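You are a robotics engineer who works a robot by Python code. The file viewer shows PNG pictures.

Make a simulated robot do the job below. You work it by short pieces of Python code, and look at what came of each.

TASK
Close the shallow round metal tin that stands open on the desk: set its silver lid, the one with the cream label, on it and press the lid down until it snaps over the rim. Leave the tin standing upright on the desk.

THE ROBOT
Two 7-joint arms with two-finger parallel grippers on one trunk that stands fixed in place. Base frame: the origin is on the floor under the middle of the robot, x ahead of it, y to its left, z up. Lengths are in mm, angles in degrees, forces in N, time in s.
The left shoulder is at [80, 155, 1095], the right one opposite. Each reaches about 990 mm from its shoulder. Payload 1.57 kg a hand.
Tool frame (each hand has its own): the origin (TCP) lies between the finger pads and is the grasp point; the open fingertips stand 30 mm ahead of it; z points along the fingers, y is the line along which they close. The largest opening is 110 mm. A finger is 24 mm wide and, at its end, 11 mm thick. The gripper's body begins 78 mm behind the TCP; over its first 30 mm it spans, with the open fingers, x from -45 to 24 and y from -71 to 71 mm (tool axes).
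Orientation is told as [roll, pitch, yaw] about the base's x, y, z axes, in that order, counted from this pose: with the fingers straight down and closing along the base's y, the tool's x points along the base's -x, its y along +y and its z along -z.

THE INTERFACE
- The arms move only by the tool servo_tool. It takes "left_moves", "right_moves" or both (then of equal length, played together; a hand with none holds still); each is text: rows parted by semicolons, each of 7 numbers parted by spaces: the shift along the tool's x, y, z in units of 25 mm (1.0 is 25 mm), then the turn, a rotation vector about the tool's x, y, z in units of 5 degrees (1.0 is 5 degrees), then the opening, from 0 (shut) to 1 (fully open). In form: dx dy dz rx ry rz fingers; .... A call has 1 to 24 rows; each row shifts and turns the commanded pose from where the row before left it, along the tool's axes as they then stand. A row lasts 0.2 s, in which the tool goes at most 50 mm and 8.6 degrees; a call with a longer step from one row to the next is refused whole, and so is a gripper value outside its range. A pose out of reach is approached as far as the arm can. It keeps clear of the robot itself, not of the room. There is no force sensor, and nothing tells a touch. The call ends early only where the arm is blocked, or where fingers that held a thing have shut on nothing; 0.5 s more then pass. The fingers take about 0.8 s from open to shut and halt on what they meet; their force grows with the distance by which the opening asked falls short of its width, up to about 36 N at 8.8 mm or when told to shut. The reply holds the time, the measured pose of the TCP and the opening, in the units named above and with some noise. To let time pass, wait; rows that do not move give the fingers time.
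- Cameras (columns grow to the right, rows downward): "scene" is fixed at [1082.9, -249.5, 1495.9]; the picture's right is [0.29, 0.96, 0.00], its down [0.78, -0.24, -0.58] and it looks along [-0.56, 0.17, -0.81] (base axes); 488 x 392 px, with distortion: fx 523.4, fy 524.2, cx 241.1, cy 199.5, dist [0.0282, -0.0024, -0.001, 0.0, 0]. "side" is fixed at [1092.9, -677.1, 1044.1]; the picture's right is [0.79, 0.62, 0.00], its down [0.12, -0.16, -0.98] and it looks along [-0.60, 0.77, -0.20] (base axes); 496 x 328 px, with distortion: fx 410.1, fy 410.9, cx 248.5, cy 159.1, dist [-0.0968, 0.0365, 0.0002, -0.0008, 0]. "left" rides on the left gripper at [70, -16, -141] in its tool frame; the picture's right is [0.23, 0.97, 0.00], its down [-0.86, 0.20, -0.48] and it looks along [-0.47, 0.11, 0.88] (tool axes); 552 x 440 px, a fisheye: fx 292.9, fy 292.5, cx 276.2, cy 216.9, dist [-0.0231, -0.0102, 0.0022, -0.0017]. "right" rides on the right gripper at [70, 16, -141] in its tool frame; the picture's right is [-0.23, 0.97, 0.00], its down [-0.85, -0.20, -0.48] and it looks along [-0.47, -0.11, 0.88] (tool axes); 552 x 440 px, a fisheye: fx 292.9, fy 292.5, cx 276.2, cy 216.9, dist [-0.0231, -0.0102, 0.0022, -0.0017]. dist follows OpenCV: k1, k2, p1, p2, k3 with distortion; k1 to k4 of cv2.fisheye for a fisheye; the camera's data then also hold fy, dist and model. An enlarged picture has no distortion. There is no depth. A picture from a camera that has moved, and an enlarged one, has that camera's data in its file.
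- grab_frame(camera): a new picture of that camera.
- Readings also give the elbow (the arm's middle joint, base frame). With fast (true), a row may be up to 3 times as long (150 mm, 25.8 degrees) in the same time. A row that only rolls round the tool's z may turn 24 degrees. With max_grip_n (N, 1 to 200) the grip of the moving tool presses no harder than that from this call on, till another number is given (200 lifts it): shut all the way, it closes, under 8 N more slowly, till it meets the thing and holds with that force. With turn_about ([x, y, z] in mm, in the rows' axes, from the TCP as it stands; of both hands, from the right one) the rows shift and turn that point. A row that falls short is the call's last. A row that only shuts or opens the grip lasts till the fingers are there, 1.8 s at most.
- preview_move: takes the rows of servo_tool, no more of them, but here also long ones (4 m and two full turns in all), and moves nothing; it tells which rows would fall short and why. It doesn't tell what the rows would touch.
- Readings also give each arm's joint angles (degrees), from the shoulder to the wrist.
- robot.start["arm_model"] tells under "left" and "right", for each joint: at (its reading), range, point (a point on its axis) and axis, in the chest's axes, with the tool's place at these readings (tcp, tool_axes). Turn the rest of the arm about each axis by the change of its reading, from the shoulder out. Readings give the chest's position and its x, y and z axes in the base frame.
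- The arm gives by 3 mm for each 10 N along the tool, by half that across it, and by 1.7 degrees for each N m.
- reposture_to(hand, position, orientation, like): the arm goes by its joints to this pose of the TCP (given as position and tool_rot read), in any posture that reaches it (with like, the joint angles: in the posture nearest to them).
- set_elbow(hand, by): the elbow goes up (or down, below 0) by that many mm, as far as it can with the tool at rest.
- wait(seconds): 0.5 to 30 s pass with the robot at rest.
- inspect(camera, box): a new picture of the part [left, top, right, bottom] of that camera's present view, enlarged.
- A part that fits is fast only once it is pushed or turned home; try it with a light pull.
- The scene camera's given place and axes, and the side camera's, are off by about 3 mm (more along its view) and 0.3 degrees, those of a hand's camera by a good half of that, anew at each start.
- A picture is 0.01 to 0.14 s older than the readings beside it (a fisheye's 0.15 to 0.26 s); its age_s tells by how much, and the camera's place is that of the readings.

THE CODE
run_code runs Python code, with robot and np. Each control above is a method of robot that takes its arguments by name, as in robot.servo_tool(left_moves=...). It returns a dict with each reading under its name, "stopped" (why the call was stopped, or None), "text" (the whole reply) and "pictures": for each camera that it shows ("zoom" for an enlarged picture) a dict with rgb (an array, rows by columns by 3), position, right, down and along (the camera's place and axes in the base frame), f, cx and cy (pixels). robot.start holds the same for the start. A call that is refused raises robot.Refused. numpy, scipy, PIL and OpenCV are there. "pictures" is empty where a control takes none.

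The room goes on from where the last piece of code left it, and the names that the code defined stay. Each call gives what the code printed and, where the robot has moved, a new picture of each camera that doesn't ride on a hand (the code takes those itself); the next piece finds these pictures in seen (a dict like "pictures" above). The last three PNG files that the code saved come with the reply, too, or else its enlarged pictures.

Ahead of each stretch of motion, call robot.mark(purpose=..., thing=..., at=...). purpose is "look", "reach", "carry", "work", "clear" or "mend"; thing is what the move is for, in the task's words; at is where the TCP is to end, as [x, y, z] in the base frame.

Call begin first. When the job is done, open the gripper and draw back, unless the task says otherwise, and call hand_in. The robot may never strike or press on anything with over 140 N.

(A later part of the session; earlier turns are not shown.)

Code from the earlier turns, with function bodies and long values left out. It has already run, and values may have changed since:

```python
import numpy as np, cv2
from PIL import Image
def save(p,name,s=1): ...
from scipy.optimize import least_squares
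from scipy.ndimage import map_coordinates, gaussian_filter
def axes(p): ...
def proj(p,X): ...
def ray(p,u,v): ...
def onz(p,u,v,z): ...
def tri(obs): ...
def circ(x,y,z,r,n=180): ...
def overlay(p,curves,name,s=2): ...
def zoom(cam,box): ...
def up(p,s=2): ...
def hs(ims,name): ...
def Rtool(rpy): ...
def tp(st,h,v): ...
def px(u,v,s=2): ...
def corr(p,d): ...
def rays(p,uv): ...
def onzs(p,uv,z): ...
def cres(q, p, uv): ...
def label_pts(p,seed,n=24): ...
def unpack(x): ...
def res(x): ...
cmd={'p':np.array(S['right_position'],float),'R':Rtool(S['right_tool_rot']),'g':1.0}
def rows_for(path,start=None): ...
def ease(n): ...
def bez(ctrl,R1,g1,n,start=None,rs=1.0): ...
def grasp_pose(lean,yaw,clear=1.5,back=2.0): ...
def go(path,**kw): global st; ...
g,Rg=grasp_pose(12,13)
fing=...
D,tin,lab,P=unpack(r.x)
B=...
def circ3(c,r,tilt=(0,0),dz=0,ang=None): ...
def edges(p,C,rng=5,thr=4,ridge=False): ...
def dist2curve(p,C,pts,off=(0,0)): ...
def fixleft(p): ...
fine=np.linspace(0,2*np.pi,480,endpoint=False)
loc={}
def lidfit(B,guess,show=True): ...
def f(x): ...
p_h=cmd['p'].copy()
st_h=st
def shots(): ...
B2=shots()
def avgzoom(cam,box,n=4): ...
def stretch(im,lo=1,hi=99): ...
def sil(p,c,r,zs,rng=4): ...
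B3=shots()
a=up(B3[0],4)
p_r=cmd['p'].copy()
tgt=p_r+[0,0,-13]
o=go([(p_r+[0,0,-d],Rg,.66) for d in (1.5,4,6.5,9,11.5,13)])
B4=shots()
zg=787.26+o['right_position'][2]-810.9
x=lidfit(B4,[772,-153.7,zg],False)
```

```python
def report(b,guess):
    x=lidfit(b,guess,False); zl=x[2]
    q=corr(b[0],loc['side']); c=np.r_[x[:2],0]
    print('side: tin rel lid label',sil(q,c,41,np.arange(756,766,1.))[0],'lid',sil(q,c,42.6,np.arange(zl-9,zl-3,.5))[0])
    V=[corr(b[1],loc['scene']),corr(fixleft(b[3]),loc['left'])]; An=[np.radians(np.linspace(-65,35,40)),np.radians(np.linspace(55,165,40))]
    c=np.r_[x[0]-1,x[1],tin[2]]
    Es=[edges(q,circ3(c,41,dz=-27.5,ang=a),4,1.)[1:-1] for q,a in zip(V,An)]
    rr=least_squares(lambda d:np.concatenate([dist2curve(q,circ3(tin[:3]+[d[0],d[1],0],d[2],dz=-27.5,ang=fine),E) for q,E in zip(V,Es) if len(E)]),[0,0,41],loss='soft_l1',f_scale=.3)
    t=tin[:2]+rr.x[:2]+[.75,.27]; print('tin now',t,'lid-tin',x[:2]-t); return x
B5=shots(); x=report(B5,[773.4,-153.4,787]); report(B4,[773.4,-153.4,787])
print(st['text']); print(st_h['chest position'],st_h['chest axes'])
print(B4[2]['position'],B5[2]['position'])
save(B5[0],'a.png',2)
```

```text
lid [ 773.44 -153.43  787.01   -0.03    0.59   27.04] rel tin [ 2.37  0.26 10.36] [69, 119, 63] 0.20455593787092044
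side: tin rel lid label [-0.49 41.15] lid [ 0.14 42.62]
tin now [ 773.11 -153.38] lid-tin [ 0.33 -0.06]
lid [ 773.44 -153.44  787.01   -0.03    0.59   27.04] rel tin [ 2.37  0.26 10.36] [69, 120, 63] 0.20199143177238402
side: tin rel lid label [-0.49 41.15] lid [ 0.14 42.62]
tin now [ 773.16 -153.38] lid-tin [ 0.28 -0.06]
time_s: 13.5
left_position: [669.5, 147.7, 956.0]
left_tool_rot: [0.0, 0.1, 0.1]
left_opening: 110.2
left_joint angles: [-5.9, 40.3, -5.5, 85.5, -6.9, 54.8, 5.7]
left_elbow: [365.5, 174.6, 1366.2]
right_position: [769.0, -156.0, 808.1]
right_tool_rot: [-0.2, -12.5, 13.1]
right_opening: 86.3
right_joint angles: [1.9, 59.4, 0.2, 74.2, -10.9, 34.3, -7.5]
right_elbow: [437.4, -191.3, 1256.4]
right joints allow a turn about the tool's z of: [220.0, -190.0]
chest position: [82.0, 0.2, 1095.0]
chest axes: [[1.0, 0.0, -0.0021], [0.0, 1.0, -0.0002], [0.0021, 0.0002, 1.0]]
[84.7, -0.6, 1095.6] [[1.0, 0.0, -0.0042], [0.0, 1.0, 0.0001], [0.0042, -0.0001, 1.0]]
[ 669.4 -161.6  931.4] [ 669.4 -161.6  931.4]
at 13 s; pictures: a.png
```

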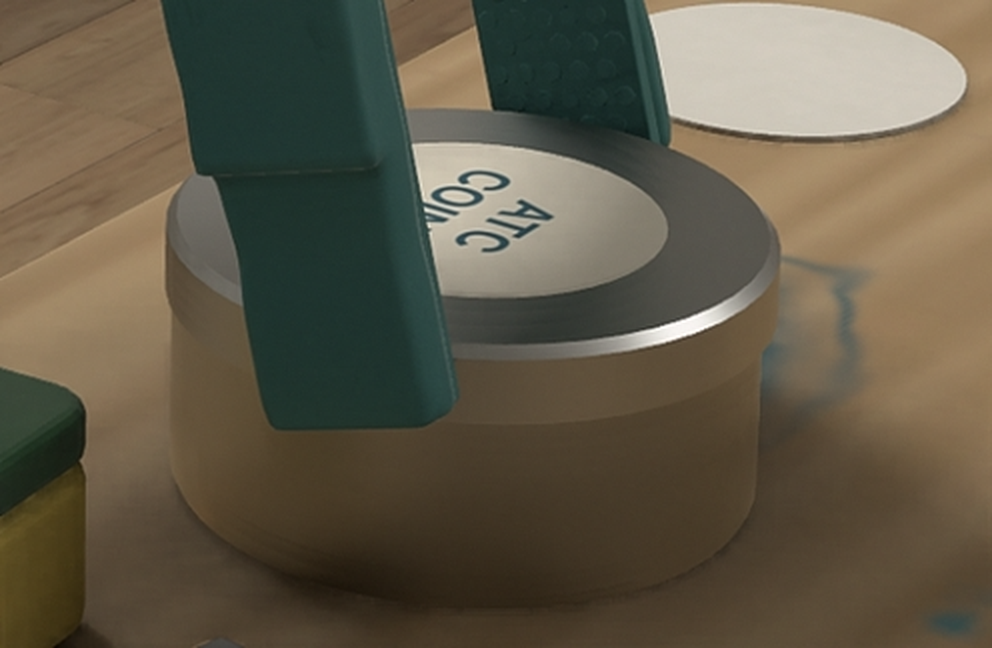

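```python
def rel_in(q,x,arc,show=None,zb=749.15):
    xx=x[:3].copy()
    for rng in (14,4):
        E=edges(q,circ3(xx,27.05),rng,6)
        rr=least_squares(lambda c:dist2curve(q,circ3([c[0],c[1],x[2]],c[2],ang=fine),E),[*xx[:2],27.05],loss='soft_l1',f_scale=.3); xx[:2]=rr.x[:2]
    t=np.r_[xx[:2],zb]; a=np.radians(np.linspace(*arc,70))
    for rng in (5,3):
        E2=edges(q,circ3(t,41,ang=a),rng,.8)[1:-1]
        r2=least_squares(lambda c:dist2curve(q,circ3([c[0],c[1],zb],c[2],ang=fine),E2),[*t[:2],41],loss='soft_l1',f_scale=.3); t[:2]=r2.x[:2]
    d=xx[:2]-q['position'][:2]; d/=np.linalg.norm(d); n=np.array([-d[1],d[0]])
    print('lid',rr.x,'tin',r2.x,len(E2),'lid-tin',xx[:2]-t[:2],'across view',n,(xx[:2]-t[:2])@n)
    if show: overlay(q,[circ3(xx,rr.x[2]),circ3(t,r2.x[2])],show)
for b,xx in((B3,np.array([772.2,-153.7,787.26])),(B5,x)):
    rel_in(corr(b[1],loc['scene']),xx,(-80,45),'a.png'); rel_in(corr(b[2],D['right']),xx,(125,245),'b.png')
```

```text
lid [ 772.22 -153.63   27.  ] tin [ 771.19 -153.47   41.05] 62 lid-tin [ 1.03 -0.16] across view [-0.3  -0.95] -0.1605603866991287
lid [ 772.59 -152.21   26.95] tin [ 772.88 -152.11   41.27] 67 lid-tin [-0.29 -0.1 ] across view [-0.07  1.  ] -0.0833976543004901
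lid [ 773.43 -153.4    27.04] tin [ 772.21 -153.33   41.03] 62 lid-tin [ 1.23 -0.06] across view [-0.3  -0.95] -0.30723366263409707
lid [ 774.07 -152.67   26.78] tin [ 774.21 -152.67   41.13] 68 lid-tin [-0.15 -0.01] across view [-0.07  1.  ] 0.0038473514570542436
at 13 s; pictures: a.png, b.png
```

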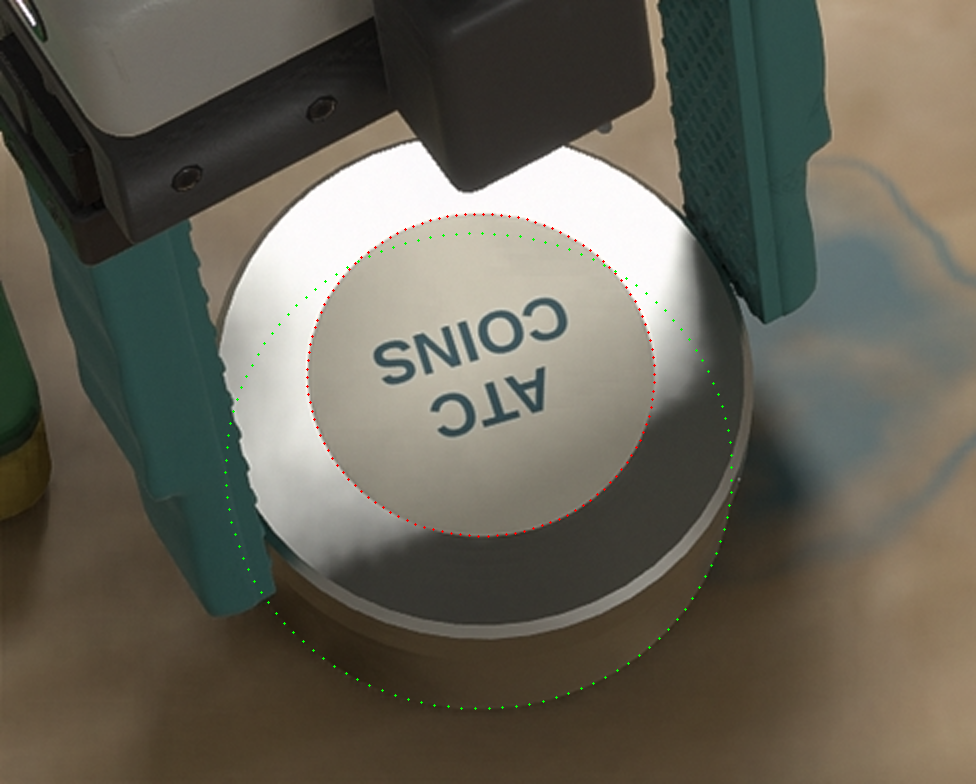

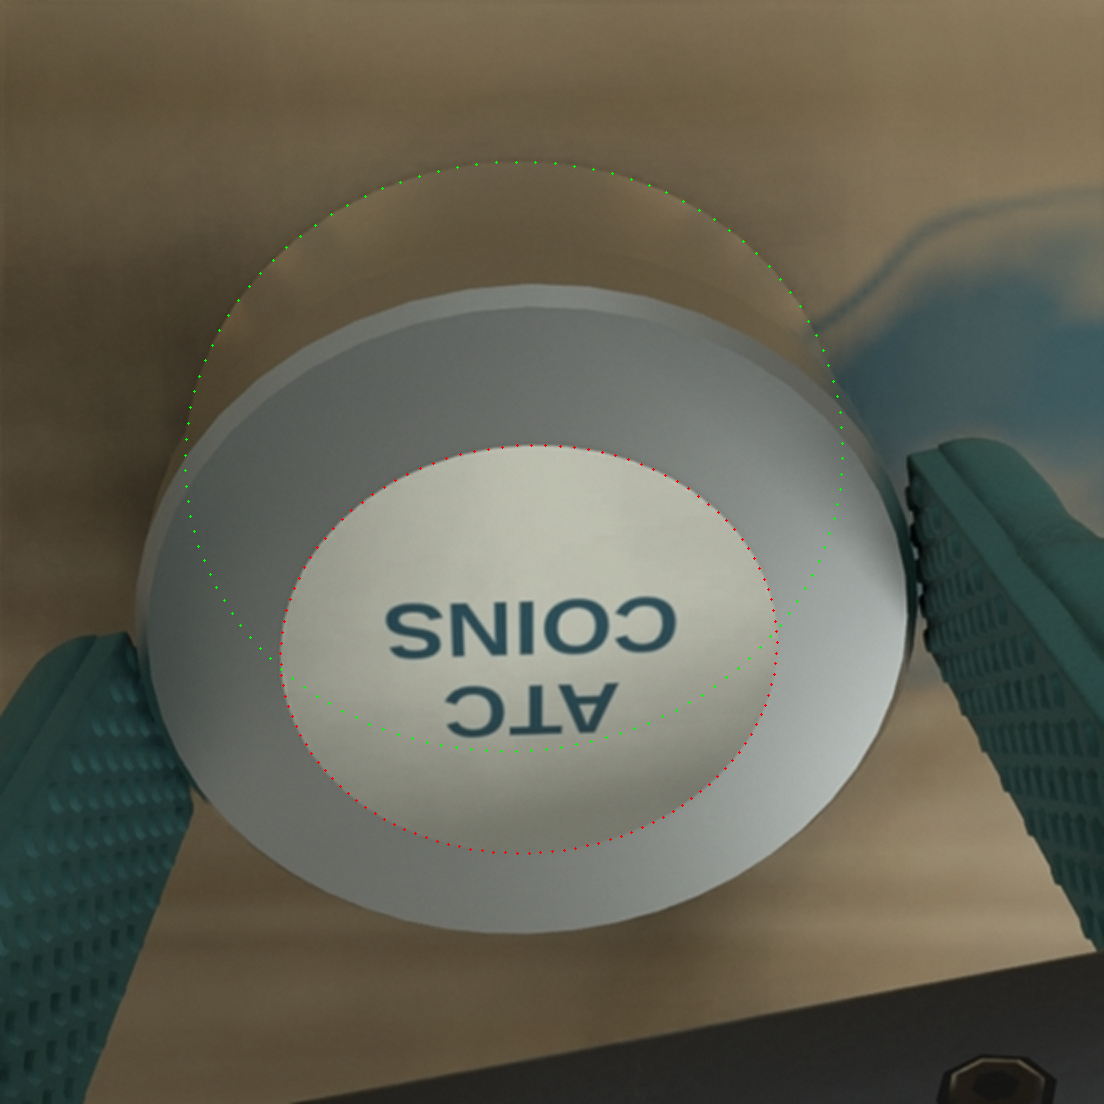

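```python
p_r=cmd['p'].copy()
robot.mark(purpose='work',thing='press the silver lid down over the rim of the tin',at=[765.5,-156,800.0])
o=go([(p_r+[dx,dx*.1,-d],Rg,.66) for dx,d in ((-1,.3),(-2.2,1),(-3.2,2.2),(-4,3.6),(-4.4,5),(-4.6,6))])
B6=shots()
zg=787.0+o['right_position'][2]-808.1
save(B6[0],'a.png',2);save(B6[1],'b.png',2);hs([up(B6[2],1.7),up(B6[3],1.7)],'c.png')
print(o['chest position'])
```

```text
stopped None t 14.9 cmd [ 764.02 -156.16  786.44] pos [769.6, -156.4, 804.5] [-0.3, -13.5, 13.3] open 86.3 [2.1, 59.2, 0.3, 75.5, -11.0, 32.2, -7.7] [437.4, -195.0, 1257.4]
[82.0, 1.6, 1094.4]
at 15 s; pictures: scene, side, a.png, b.png, c.png
```

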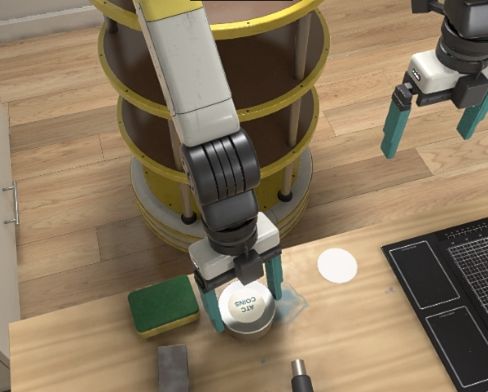

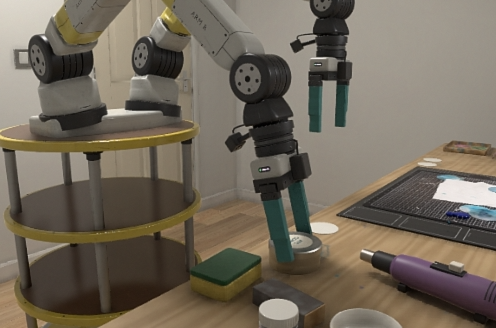

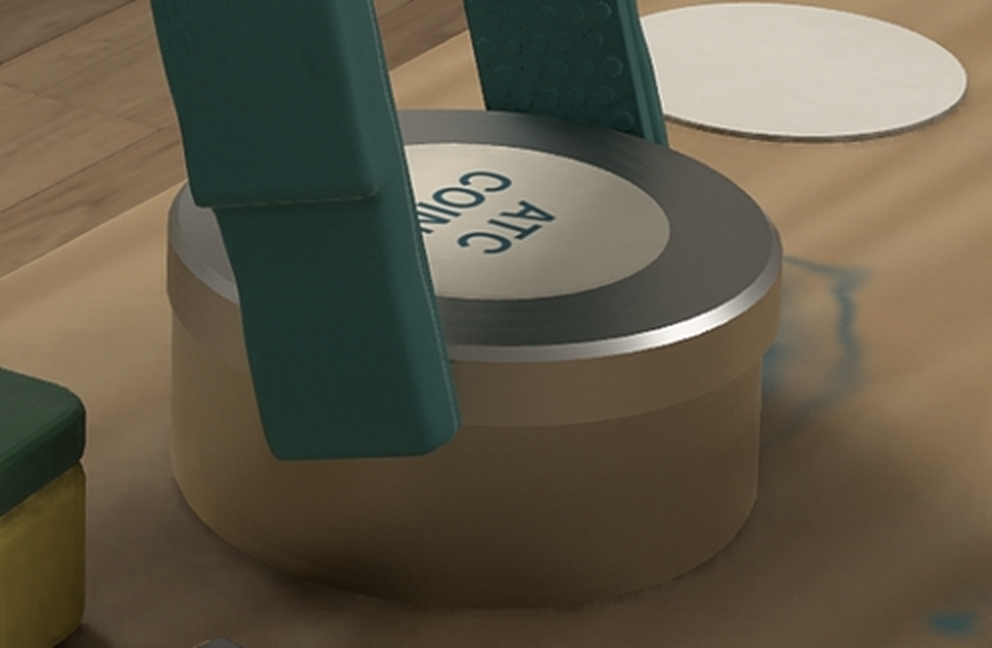

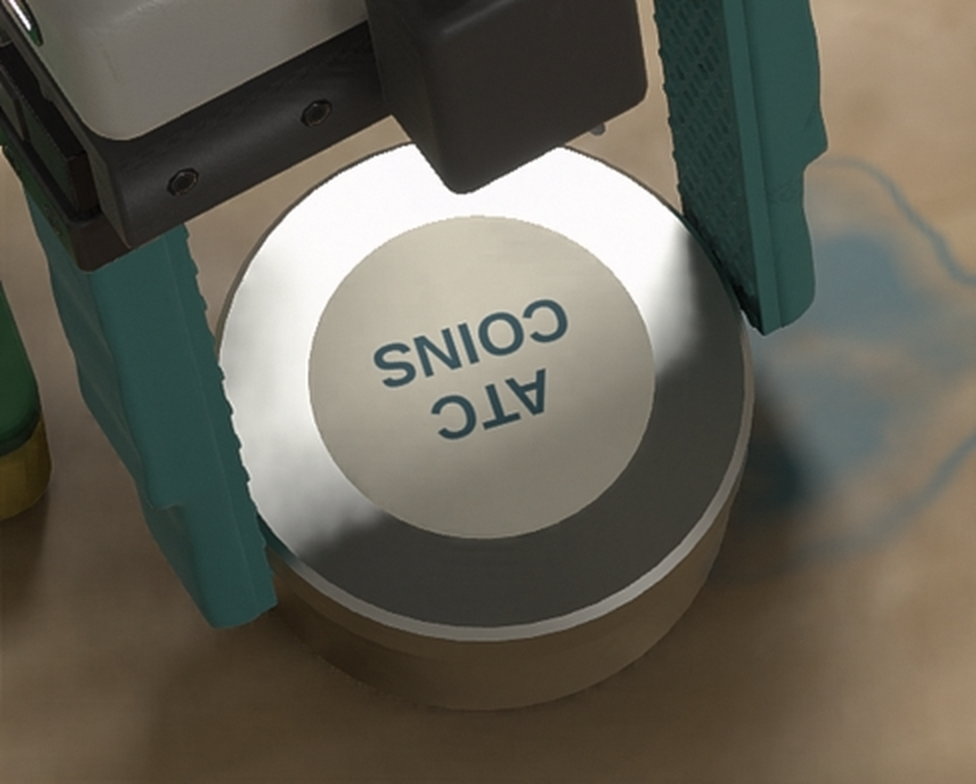

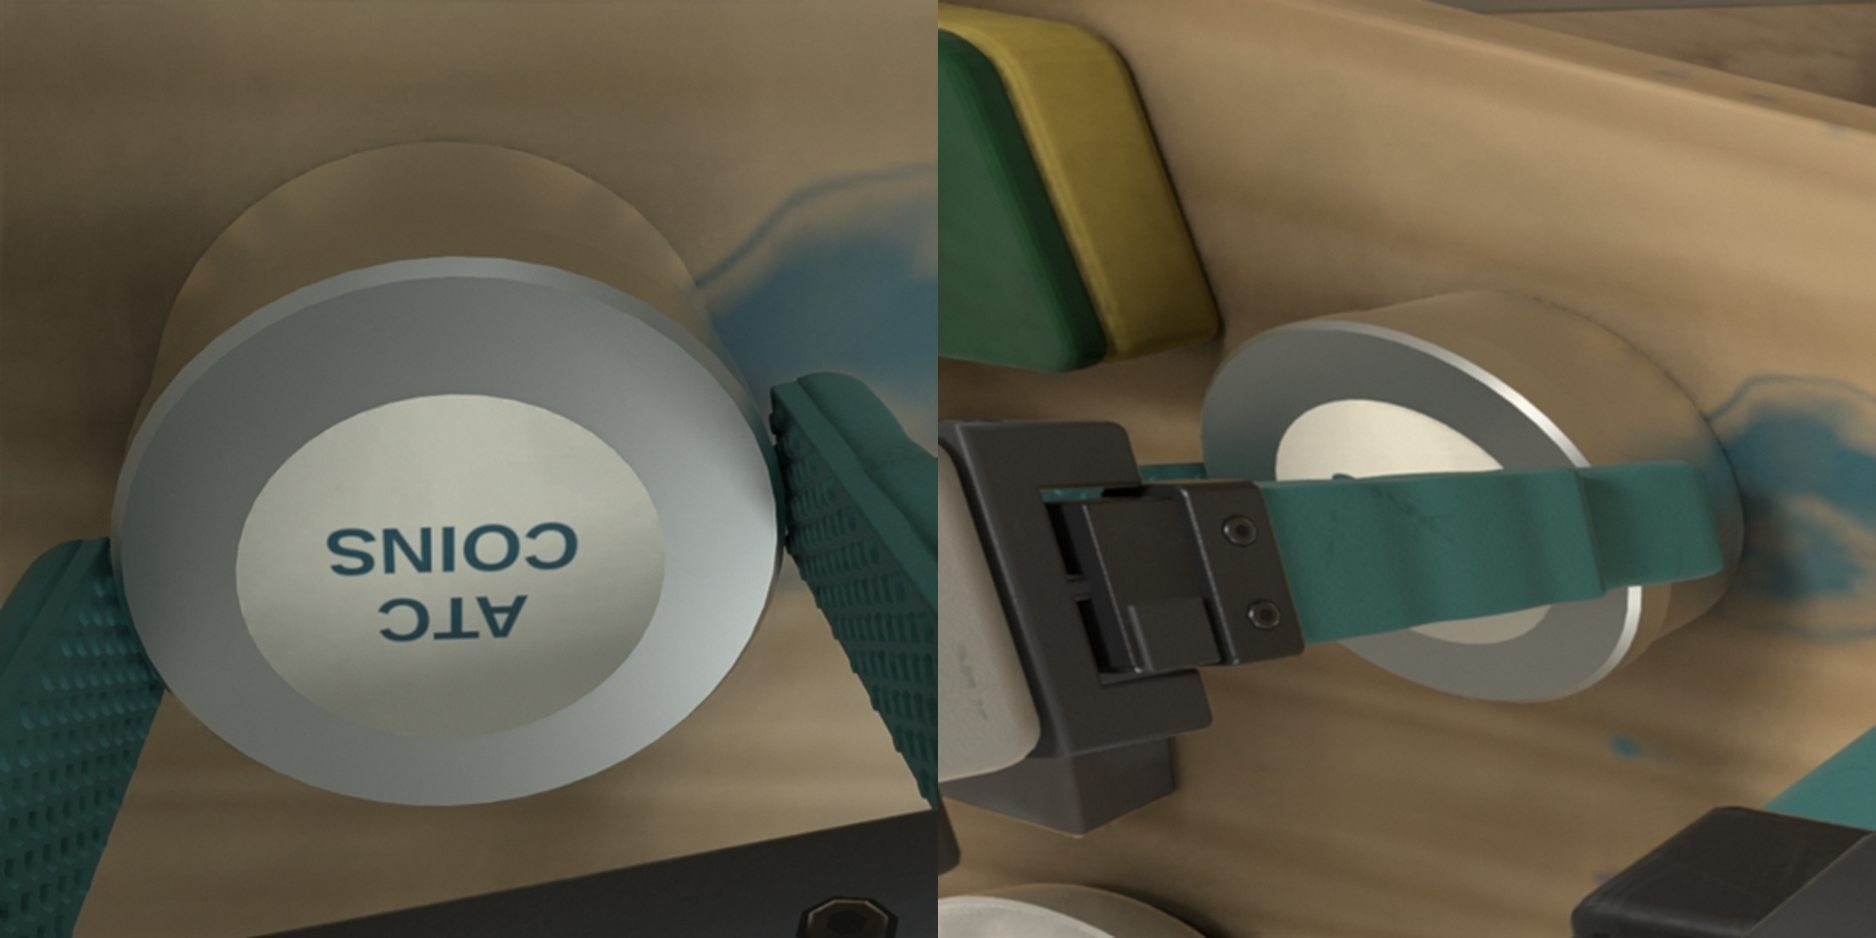

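```python
def toolcam(p):
    q=dict(p); 
    for k in('position','right','down','along'): q[k]=B[2][k]
    return corr(q,D['right'])
def inhand(p):
    q=toolcam(p); 
    lb=cv2.cvtColor(p['rgb'],cv2.COLOR_RGB2LAB)
    E=label_pts(p,(265,260),24)
    x=least_squares(lambda c:cres(np.r_[c,27.05],q,E),[770,-153,793]).x; x=np.r_[x,0,0,41.0,-.2]
    for rng in(4,3):
        E=edges(q,circ3(x,27.05,x[3:5]),rng,3); E2=edges(q,circ3(x,x[5],x[3:5],x[6]),rng,1.5)
        x=least_squares(lambda x:np.r_[dist2curve(q,circ3(x,27.05,x[3:5],ang=fine),E),dist2curve(q,circ3(x,x[5],x[3:5],x[6],ang=fine),E2),(x[6]+.2)*100],x,loss='soft_l1',f_scale=.3).x
    return x
for b in (B,B3,B5,B6): print(inhand(b[2]))
def lidfit2(b,guess):
    V=[corr(b[0],loc['side']),corr(b[1],loc['scene'])]; x=np.r_[guess,0,0]
    for rng in (10,4):
        Es=[edges(q,circ3(x,27.05,x[3:5]),rng,6) for q in V]
        rr=least_squares(lambda x:np.concatenate([dist2curve(q,circ3(x,27.05,x[3:5],ang=fine),E) for q,E in zip(V,Es)]),x,loss='soft_l1',f_scale=.4); x=rr.x
    c=np.r_[x[:2],0]; a=sil(V[0],c,41,np.arange(757,766,1.))[0]; l=sil(V[0],c,42.6,np.arange(x[2]-9,x[2]-3,.5))[0]
    print('lid',x,'med',np.median(abs(rr.fun)).round(2),'side tin',a,'lid',l,'lid-tin',(l-a)[0]); return x
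for b,z in((B,793),(B3,787),(B5,787),(B6,787)): x=lidfit2(b,[770.3 if z>790 else 773,-153.6,z])
```

```text
ellipse 263.7648010253906 321.82940673828125 204.0392303466797 246.3915557861328 84.73925018310547
[ 770.4  -152.38  791.63   -0.      0.04   41.07   -0.2 ]
ellipse 263.7356262207031 321.8932800292969 204.18161010742188 246.79177856445312 84.65377807617188
[ 770.41 -152.38  791.63    0.01    0.04   41.07   -0.2 ]
ellipse 263.6453552246094 323.9030456542969 202.4137420654297 247.6963653564453 84.77437591552734
[ 770.23 -152.44  792.73   -0.07    0.98   41.08   -0.2 ]
ellipse 264.1472473144531 332.428466796875 200.48789978027344 251.11614990234375 85.01923370361328
[ 770.2  -152.47  796.09   -0.18    2.06   41.08   -0.2 ]
lid [ 770.28 -153.9   792.94    0.09    0.15] med 0.2 side tin [ 0.85 41.15] lid [ 0.12 42.66] lid-tin -0.73
lid [ 772.26 -153.61  787.24    0.13    0.16] med 0.2 side tin [-0.26 41.14] lid [ 0.12 42.64] lid-tin 0.38
lid [ 773.46 -153.37  786.96    0.07    0.45] med 0.19 side tin [-0.54 41.16] lid [ 0.08 42.62] lid-tin 0.62
lid [ 773.78 -153.41  786.86    0.16    0.47] med 0.19 side tin [-0.62 41.12] lid [ 0.1  42.62] lid-tin 0.72
at 15 s; pictures: none, as the robot has not moved
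```

```python
v_lid=Rg.T@(np.array([770.08,-154.0,797.4])-p_h)
R2=Rtool([0,-14,13])
def cmd_for(lidtop,R=R2): return np.array(lidtop)-R@v_lid
tgt=cmd_for([772.7,-153.4,788.6]); print(tgt,tgt-cmd['p'])
robot.mark(purpose='mend',thing='centre the silver lid on the rim of the tin',at=[float(v) for v in tgt])
o=go(bez([tgt],R2,.66,6))
B7=shots()
save(B7[0],'a.png',2);save(B7[1],'b.png',2);hs([up(B7[2],1.7),up(B7[3],1.7)],'c.png')
x=lidfit2(B7,[772.7,-153.4,788.6]); print(inhand(B7[2]))
rel_in(corr(B7[1],loc['scene']),x,(-80,45)); rel_in(corr(B7[2],D['right']),x,(125,245))
```

```text
[ 769.85 -155.59  806.04] [ 5.83  0.57 19.6 ]
stopped None t 16.4 cmd [ 769.85 -155.59  806.04] pos [769.7, -154.9, 807.4] [0.2, -13.9, 13.2] open 86.2 [2.4, 58.5, 0.6, 76.4, -10.8, 31.5, -7.9] [433.2, -197.2, 1266.0]
lid [ 773.59 -153.25  789.32    0.64    0.15] med 0.19 side tin [-0.72 41.12] lid [ 0.13 42.61] lid-tin 0.85
ellipse 264.729736328125 337.7765197753906 201.32762145996094 253.24288940429688 84.87012481689453
[ 770.38 -152.43  797.82   -0.16    2.02   41.08   -0.2 ]
lid [ 773.55 -153.26   27.02] tin [ 772.7  -153.43   41.62] 45 lid-tin [0.86 0.17] across view [-0.3  -0.95] -0.42159257857296506
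lid [ 775.21 -153.49   27.16] tin [ 775.41 -152.9    41.  ] 0 lid-tin [-0.19 -0.59] across view [-0.09  1.  ] -0.5683273309471188
at 16 s; pictures: scene, side, a.png, b.png, c.png
```

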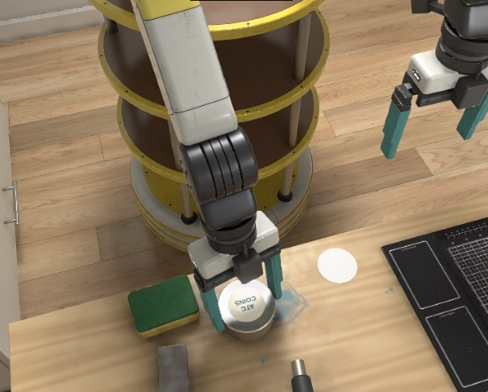

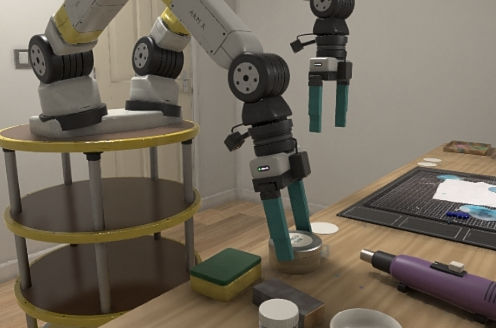

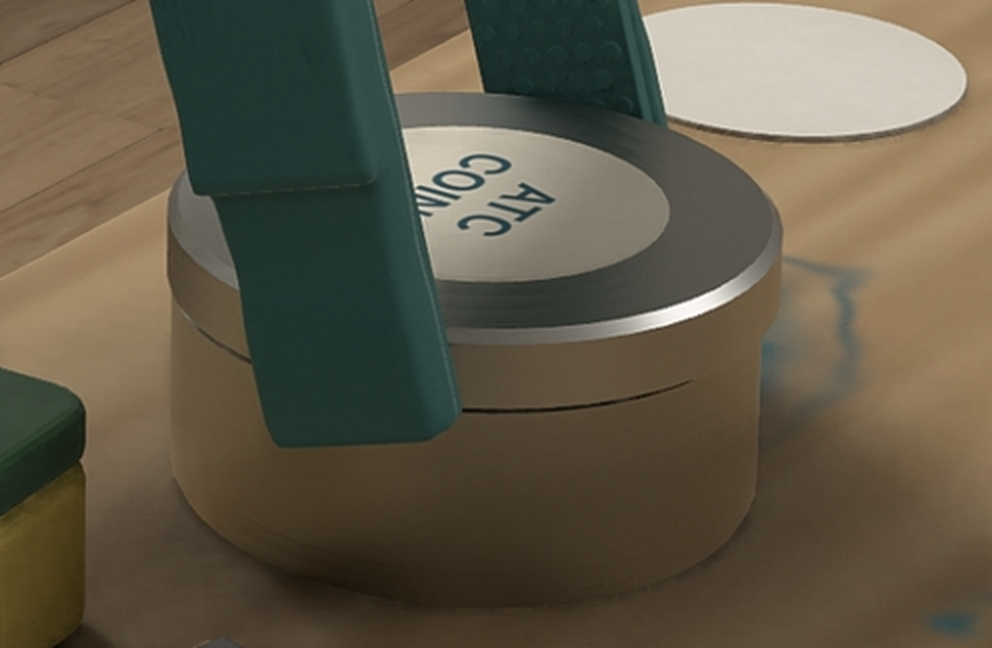

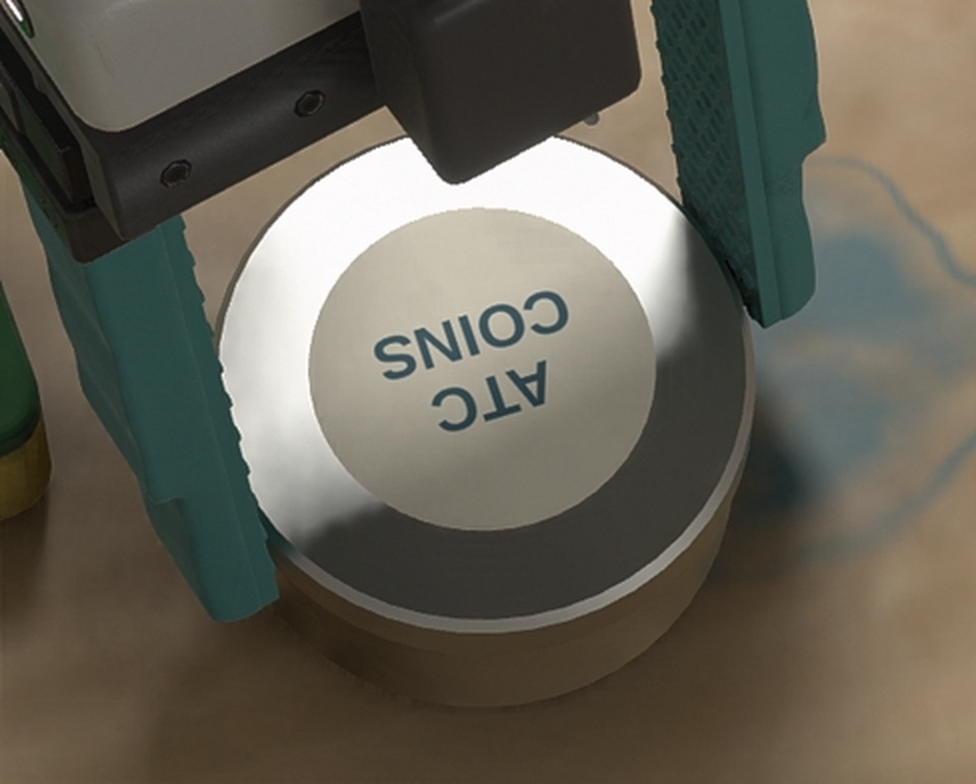

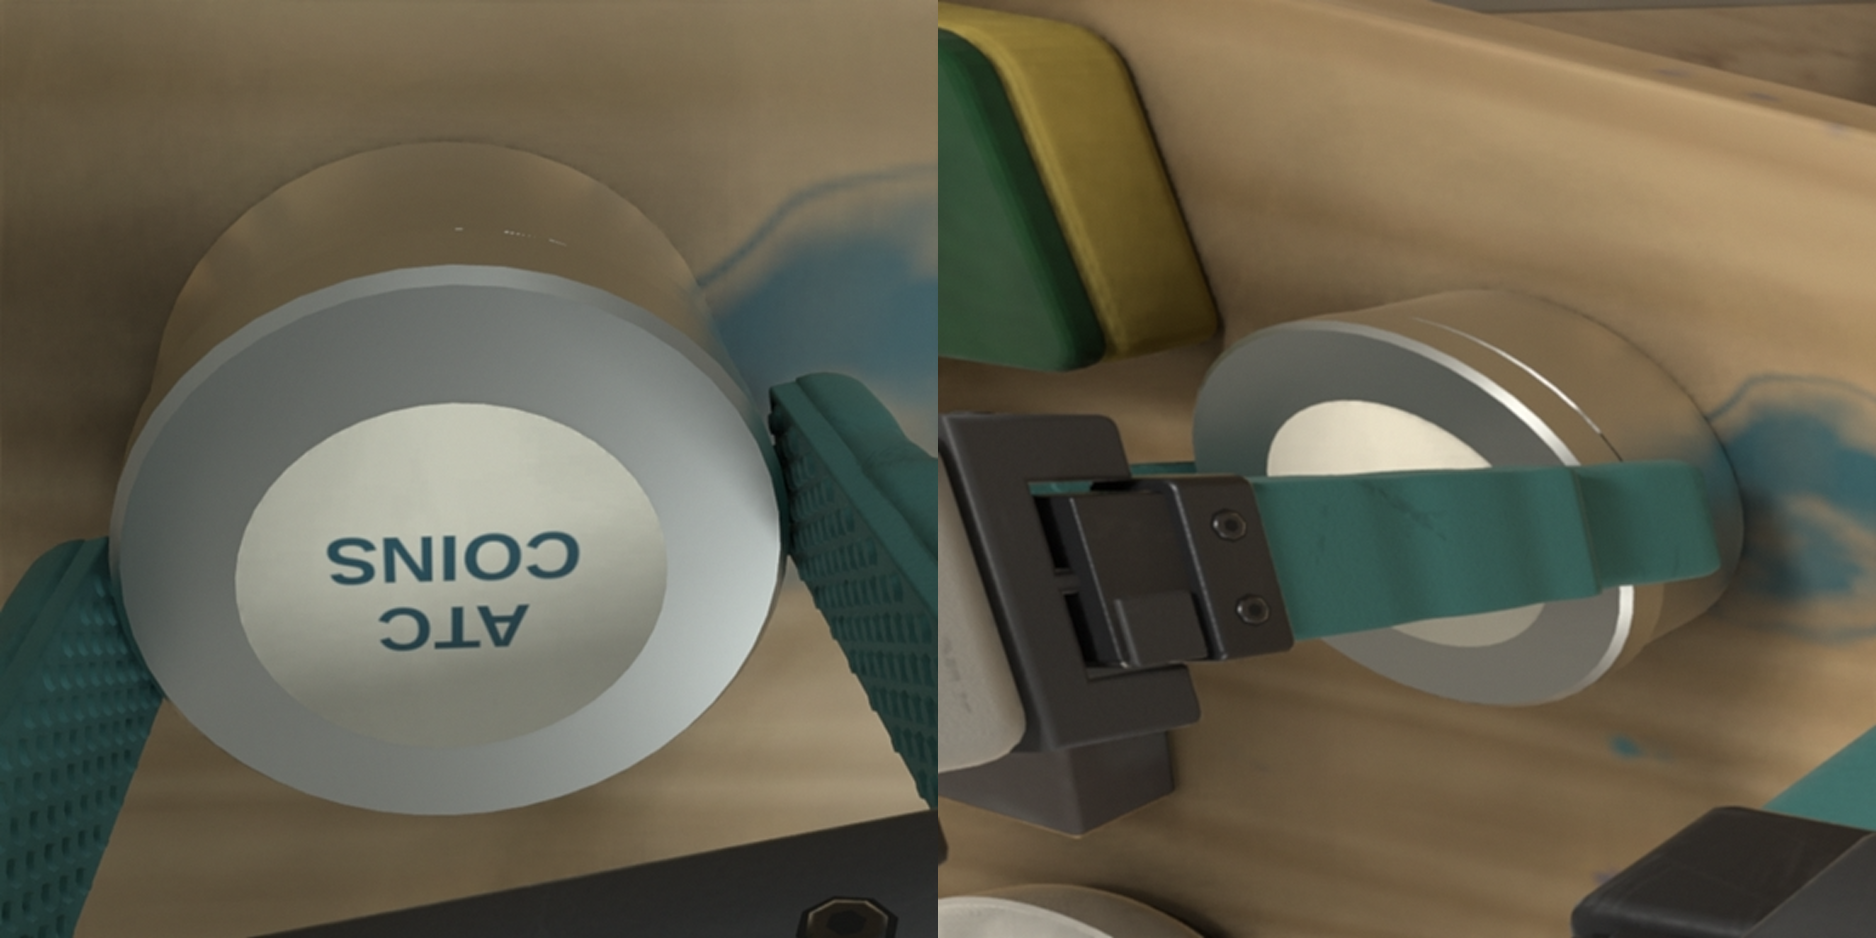

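```python
tgt=cmd['p']+[-1.2,-.2,-1.3]
robot.mark(purpose='mend',thing='centre the silver lid on the rim of the tin',at=[float(v) for v in tgt])
o=go(bez([tgt],R2,.66,2))
B8=shots()
save(B8[0],'a.png',2)
x=lidfit2(B8,[772.9,-153.4,788.4])
rel_in(corr(B8[1],loc['scene']),x,(-80,45)); rel_in(corr(B8[2],D['right']),x,(125,245))
```

```text
stopped None t 17.2 cmd [ 768.65 -155.79  804.74] pos [767.5, -156.8, 806.4] [0.1, -13.9, 13.2] open 86.2 [2.5, 58.4, 0.6, 76.7, -10.9, 31.3, -7.9] [432.3, -194.8, 1263.2]
lid [ 772.45 -153.64  788.57    0.66    0.14] med 0.19 side tin [ 0.47 41.13] lid [ 0.16 42.64] lid-tin -0.30999999999999994
lid [ 772.41 -153.65   27.03] tin [ 771.82 -153.07   41.16] 63 lid-tin [ 0.59 -0.58] across view [-0.3  -0.95] 0.37375573022806907
lid [ 772.75 -151.92   27.11] tin [ 772.39 -152.75   40.85] 54 lid-tin [0.37 0.83] across view [-0.09  1.  ] 0.792766400473082
at 17 s; pictures: scene, side, a.png
```

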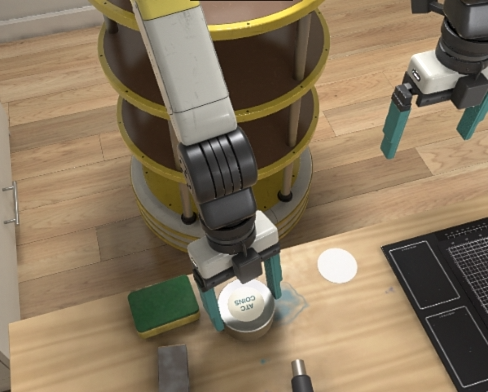

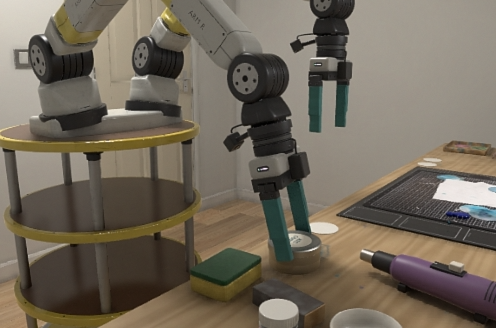

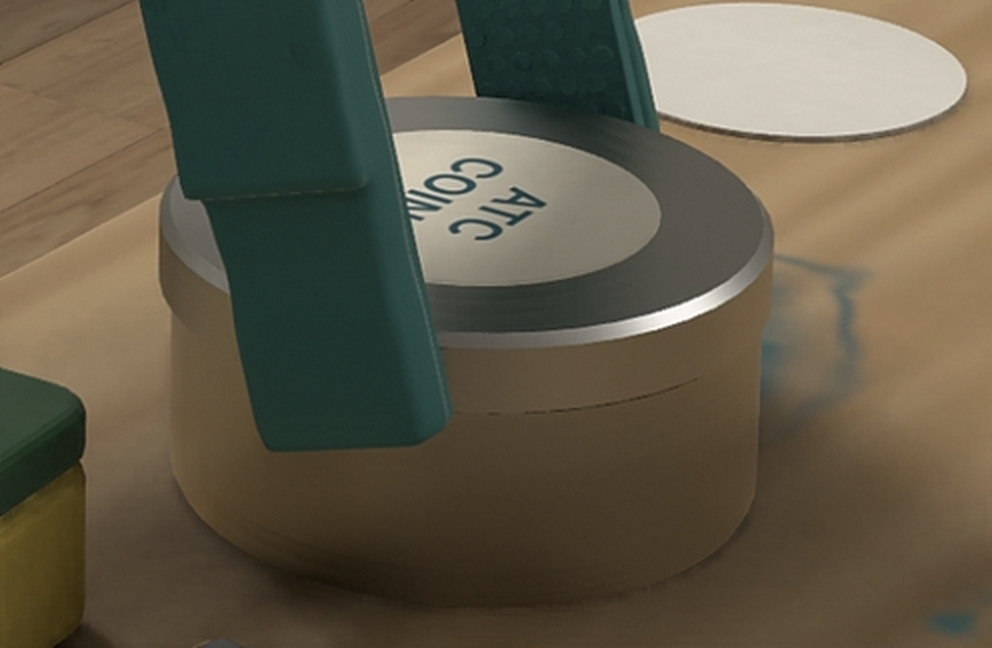

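```python
p_s=cmd['p'].copy()
robot.mark(purpose='carry',thing='set the silver lid on the rim of the tin',at=[768.0,-156.0,804.5])
o=go([(p_s+d,R2,.66) for d in ([0,.2,-1],[-.05,.25,-2],[-.4,.25,-3.2],[-.9,.25,-4.4])])
B9=shots()
save(B9[0],'a.png',2)
x=lidfit2(B9,[772.7,-153.4,788.57+o['right_position'][2]-806.4])
rel_in(corr(B9[1],loc['scene']),x,(-80,45)); rel_in(corr(B9[2],D['right']),x,(125,245))
```

```text
stopped None t 18.3 cmd [ 767.75 -155.54  800.34] pos [768.6, -155.8, 805.3] [0.0, -14.0, 13.3] open 86.2 [2.3, 58.6, 0.4, 76.8, -11.0, 31.0, -7.8] [435.5, -196.1, 1263.6]
lid [ 772.73 -153.06  787.46    0.5    -0.05] med 0.19 side tin [-0.4  41.16] lid [ 0.19 42.61] lid-tin 0.5900000000000001
lid [ 772.68 -153.07   27.  ] tin [ 771.55 -153.26   41.16] 59 lid-tin [1.13 0.19] across view [-0.3  -0.95] -0.521201897739199
lid [ 774.57 -152.26   27.21] tin [ 774.93 -152.61   41.  ] 0 lid-tin [-0.36  0.35] across view [-0.08  1.  ] 0.37775730266057495
at 18 s; pictures: scene, side, a.png
```

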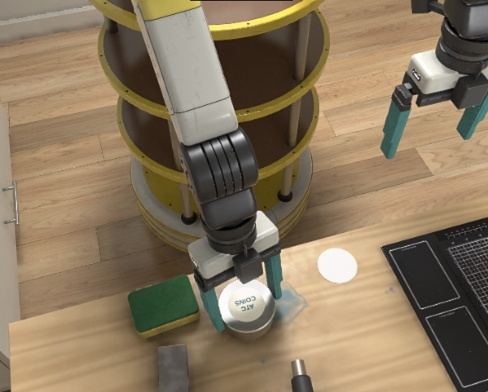

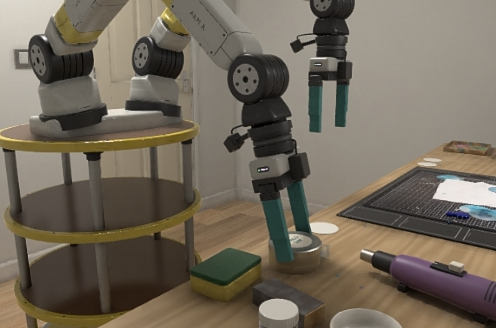

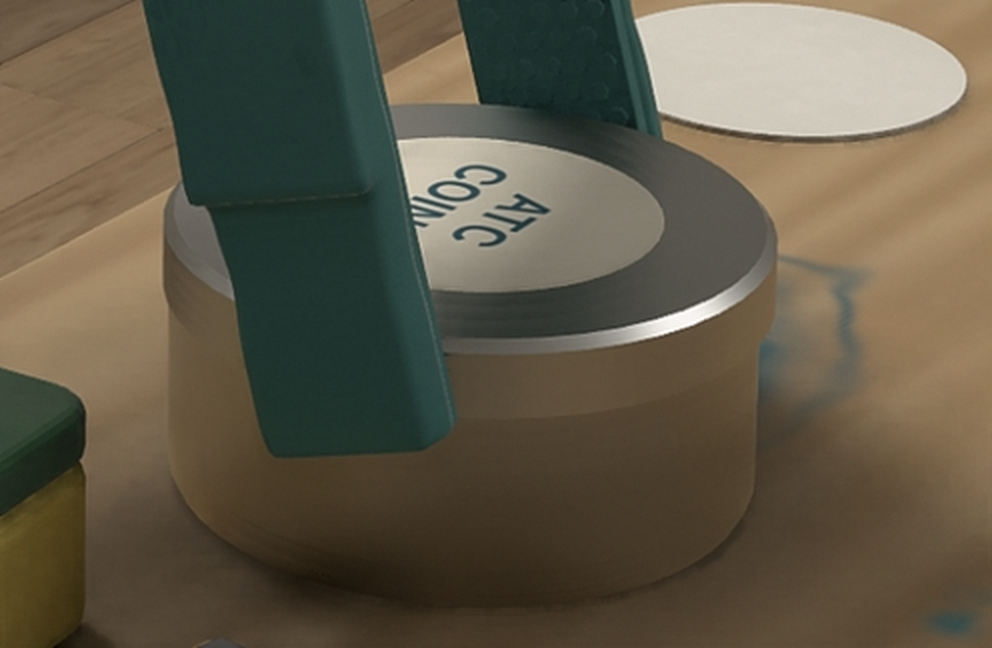

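```python
R3=Rtool([0,-.2,13]); p_s=cmd['p'].copy()
tgt=np.array([773.3,-154.2,819.5])
robot.mark(purpose='reach',thing='top of the silver lid, to press it down',at=[772.5,-154.5,821.0])
Rm=lambda l:Rtool([0,-l,13])
path=[(p_s+[.3,0,1],R2,.88),(p_s+[.6,0,2],R2,.88),(p_s+[.8,0,2.6],R2,.88),(p_s+[.9,0,3.2],R2,.88),
      (p_s+[1.3,.1,9],Rm(13),.88),(p_s+[2.2,.3,17],Rm(10.5),.88),(p_s+[3.3,.7,22],Rm(7.5),.88),(p_s+[4.3,1,24],Rm(4.5),.7),
      (p_s+[5,1.2,23.5],Rm(2),.5),(p_s+[5.4,1.3,22],Rm(.6),.36),(tgt+[0,0,1],R3,.36),(tgt,R3,.36)]
pv=robot.preview_move(right_moves=rows_for(path))['text']; print(pv)
o=go(path)
B10=shots()
overlay(corr(B10[0],loc['side']),[fing(st)],'a.png');overlay(corr(B10[1],loc['scene']),[fing(st)],'b.png');hs([up(B10[2],1.7),up(B10[3],1.7)],'c.png')
x=lidfit2(B10,[772.7,-153.2,787.4])
```

```text
every row is in reach
stopped None t 21.0 cmd [ 773.3 -154.2  819.5] pos [772.0, -154.6, 820.6] [0.0, -0.5, 13.1] open 40.4 [0.2, 65.4, -0.3, 57.4, -10.4, 56.8, -7.8] [452.7, -177.1, 1224.8]
lid [ 772.74 -152.85  787.35   -0.12    0.06] med 0.32 side tin [-0.52 41.18] lid [ 0.07 42.61] lid-tin 0.5900000000000001
at 21 s; pictures: scene, side, a.png, b.png, c.png
```

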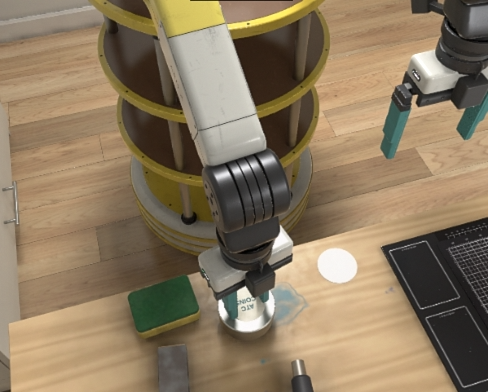

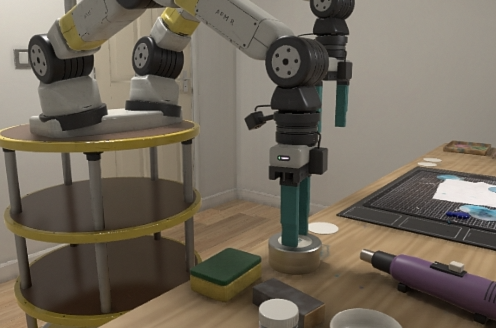

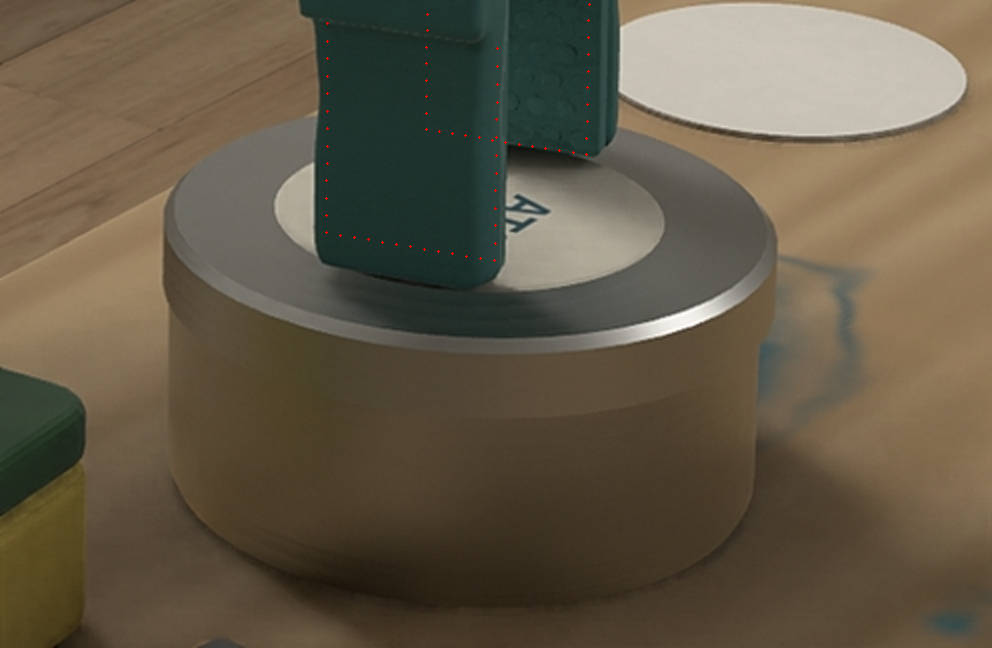

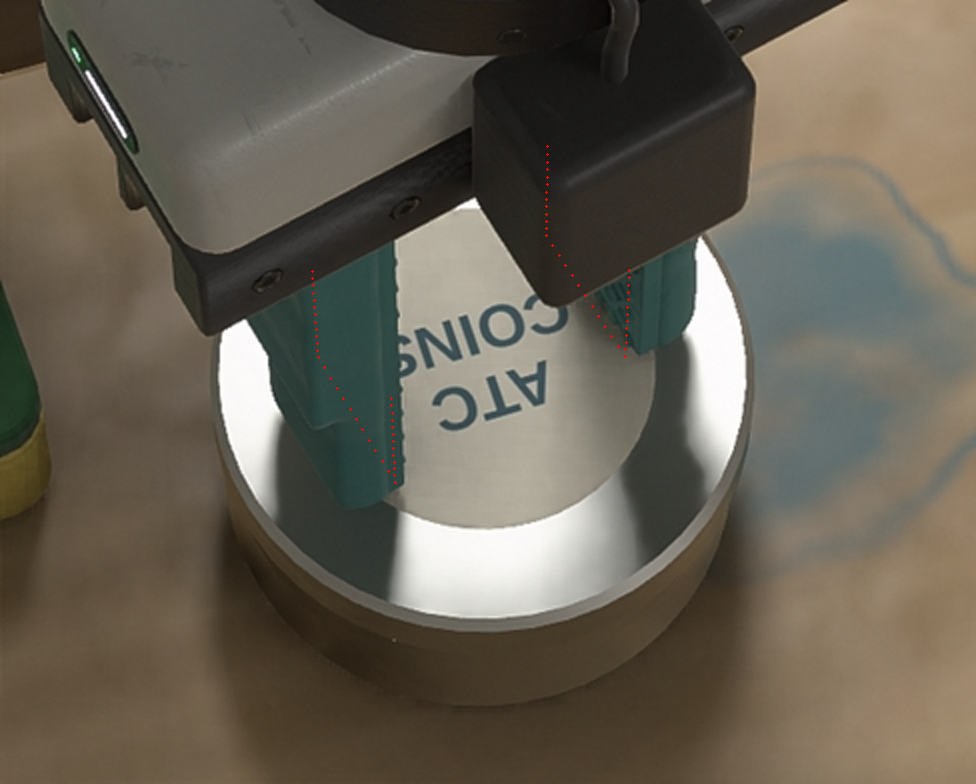

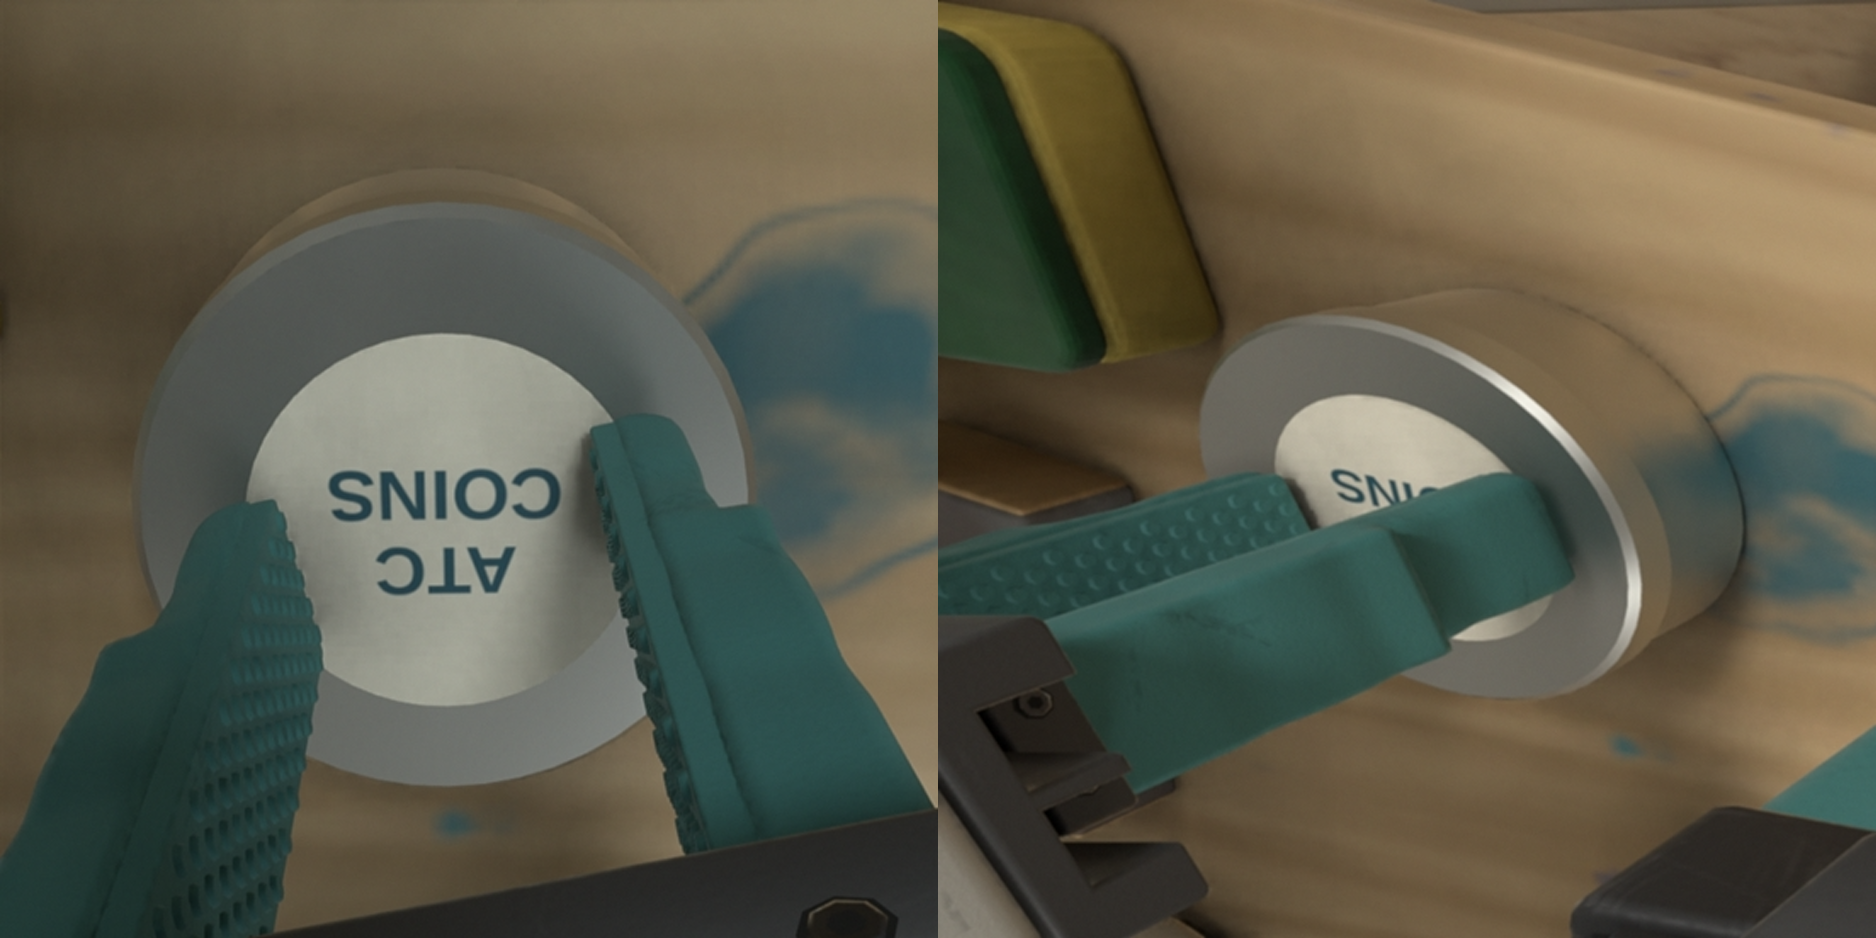

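```python
p_t=cmd['p'].copy()
def pr(d): return p_t+[-.33*max(0,d-3),0,-d]
robot.mark(purpose='work',thing='press the silver lid down until it snaps over the rim',at=[772.0,-154.6,809.0])
o=go([(pr(d),R3,.36) for d in (2,4.5,8,12,16,20,23.5,26)])
B11=shots()
save(B11[0],'a.png',2);save(B11[1],'b.png',2);hs([up(B11[2],1.7),up(B11[3],1.7)],'c.png')
print(o['chest position'])
x=lidfit2(B11,[772.7,-153.0,o['right_position'][2]-30])
```

```text
stopped None t 22.8 cmd [ 765.71 -154.2   793.5 ] pos [771.6, -154.0, 817.9] [-0.2, -1.3, 13.1] open 40.4 [0.2, 65.5, -0.5, 58.0, -10.5, 55.4, -7.6] [453.8, -177.5, 1223.1]
[82.7, 0.4, 1094.6]
lid [ 772.28 -152.75  786.85   -0.08   -0.02] med 0.32 side tin [-0.43 41.17] lid [ 0.04 42.64] lid-tin 0.47
at 23 s; pictures: scene, side, a.png, b.png, c.png
```

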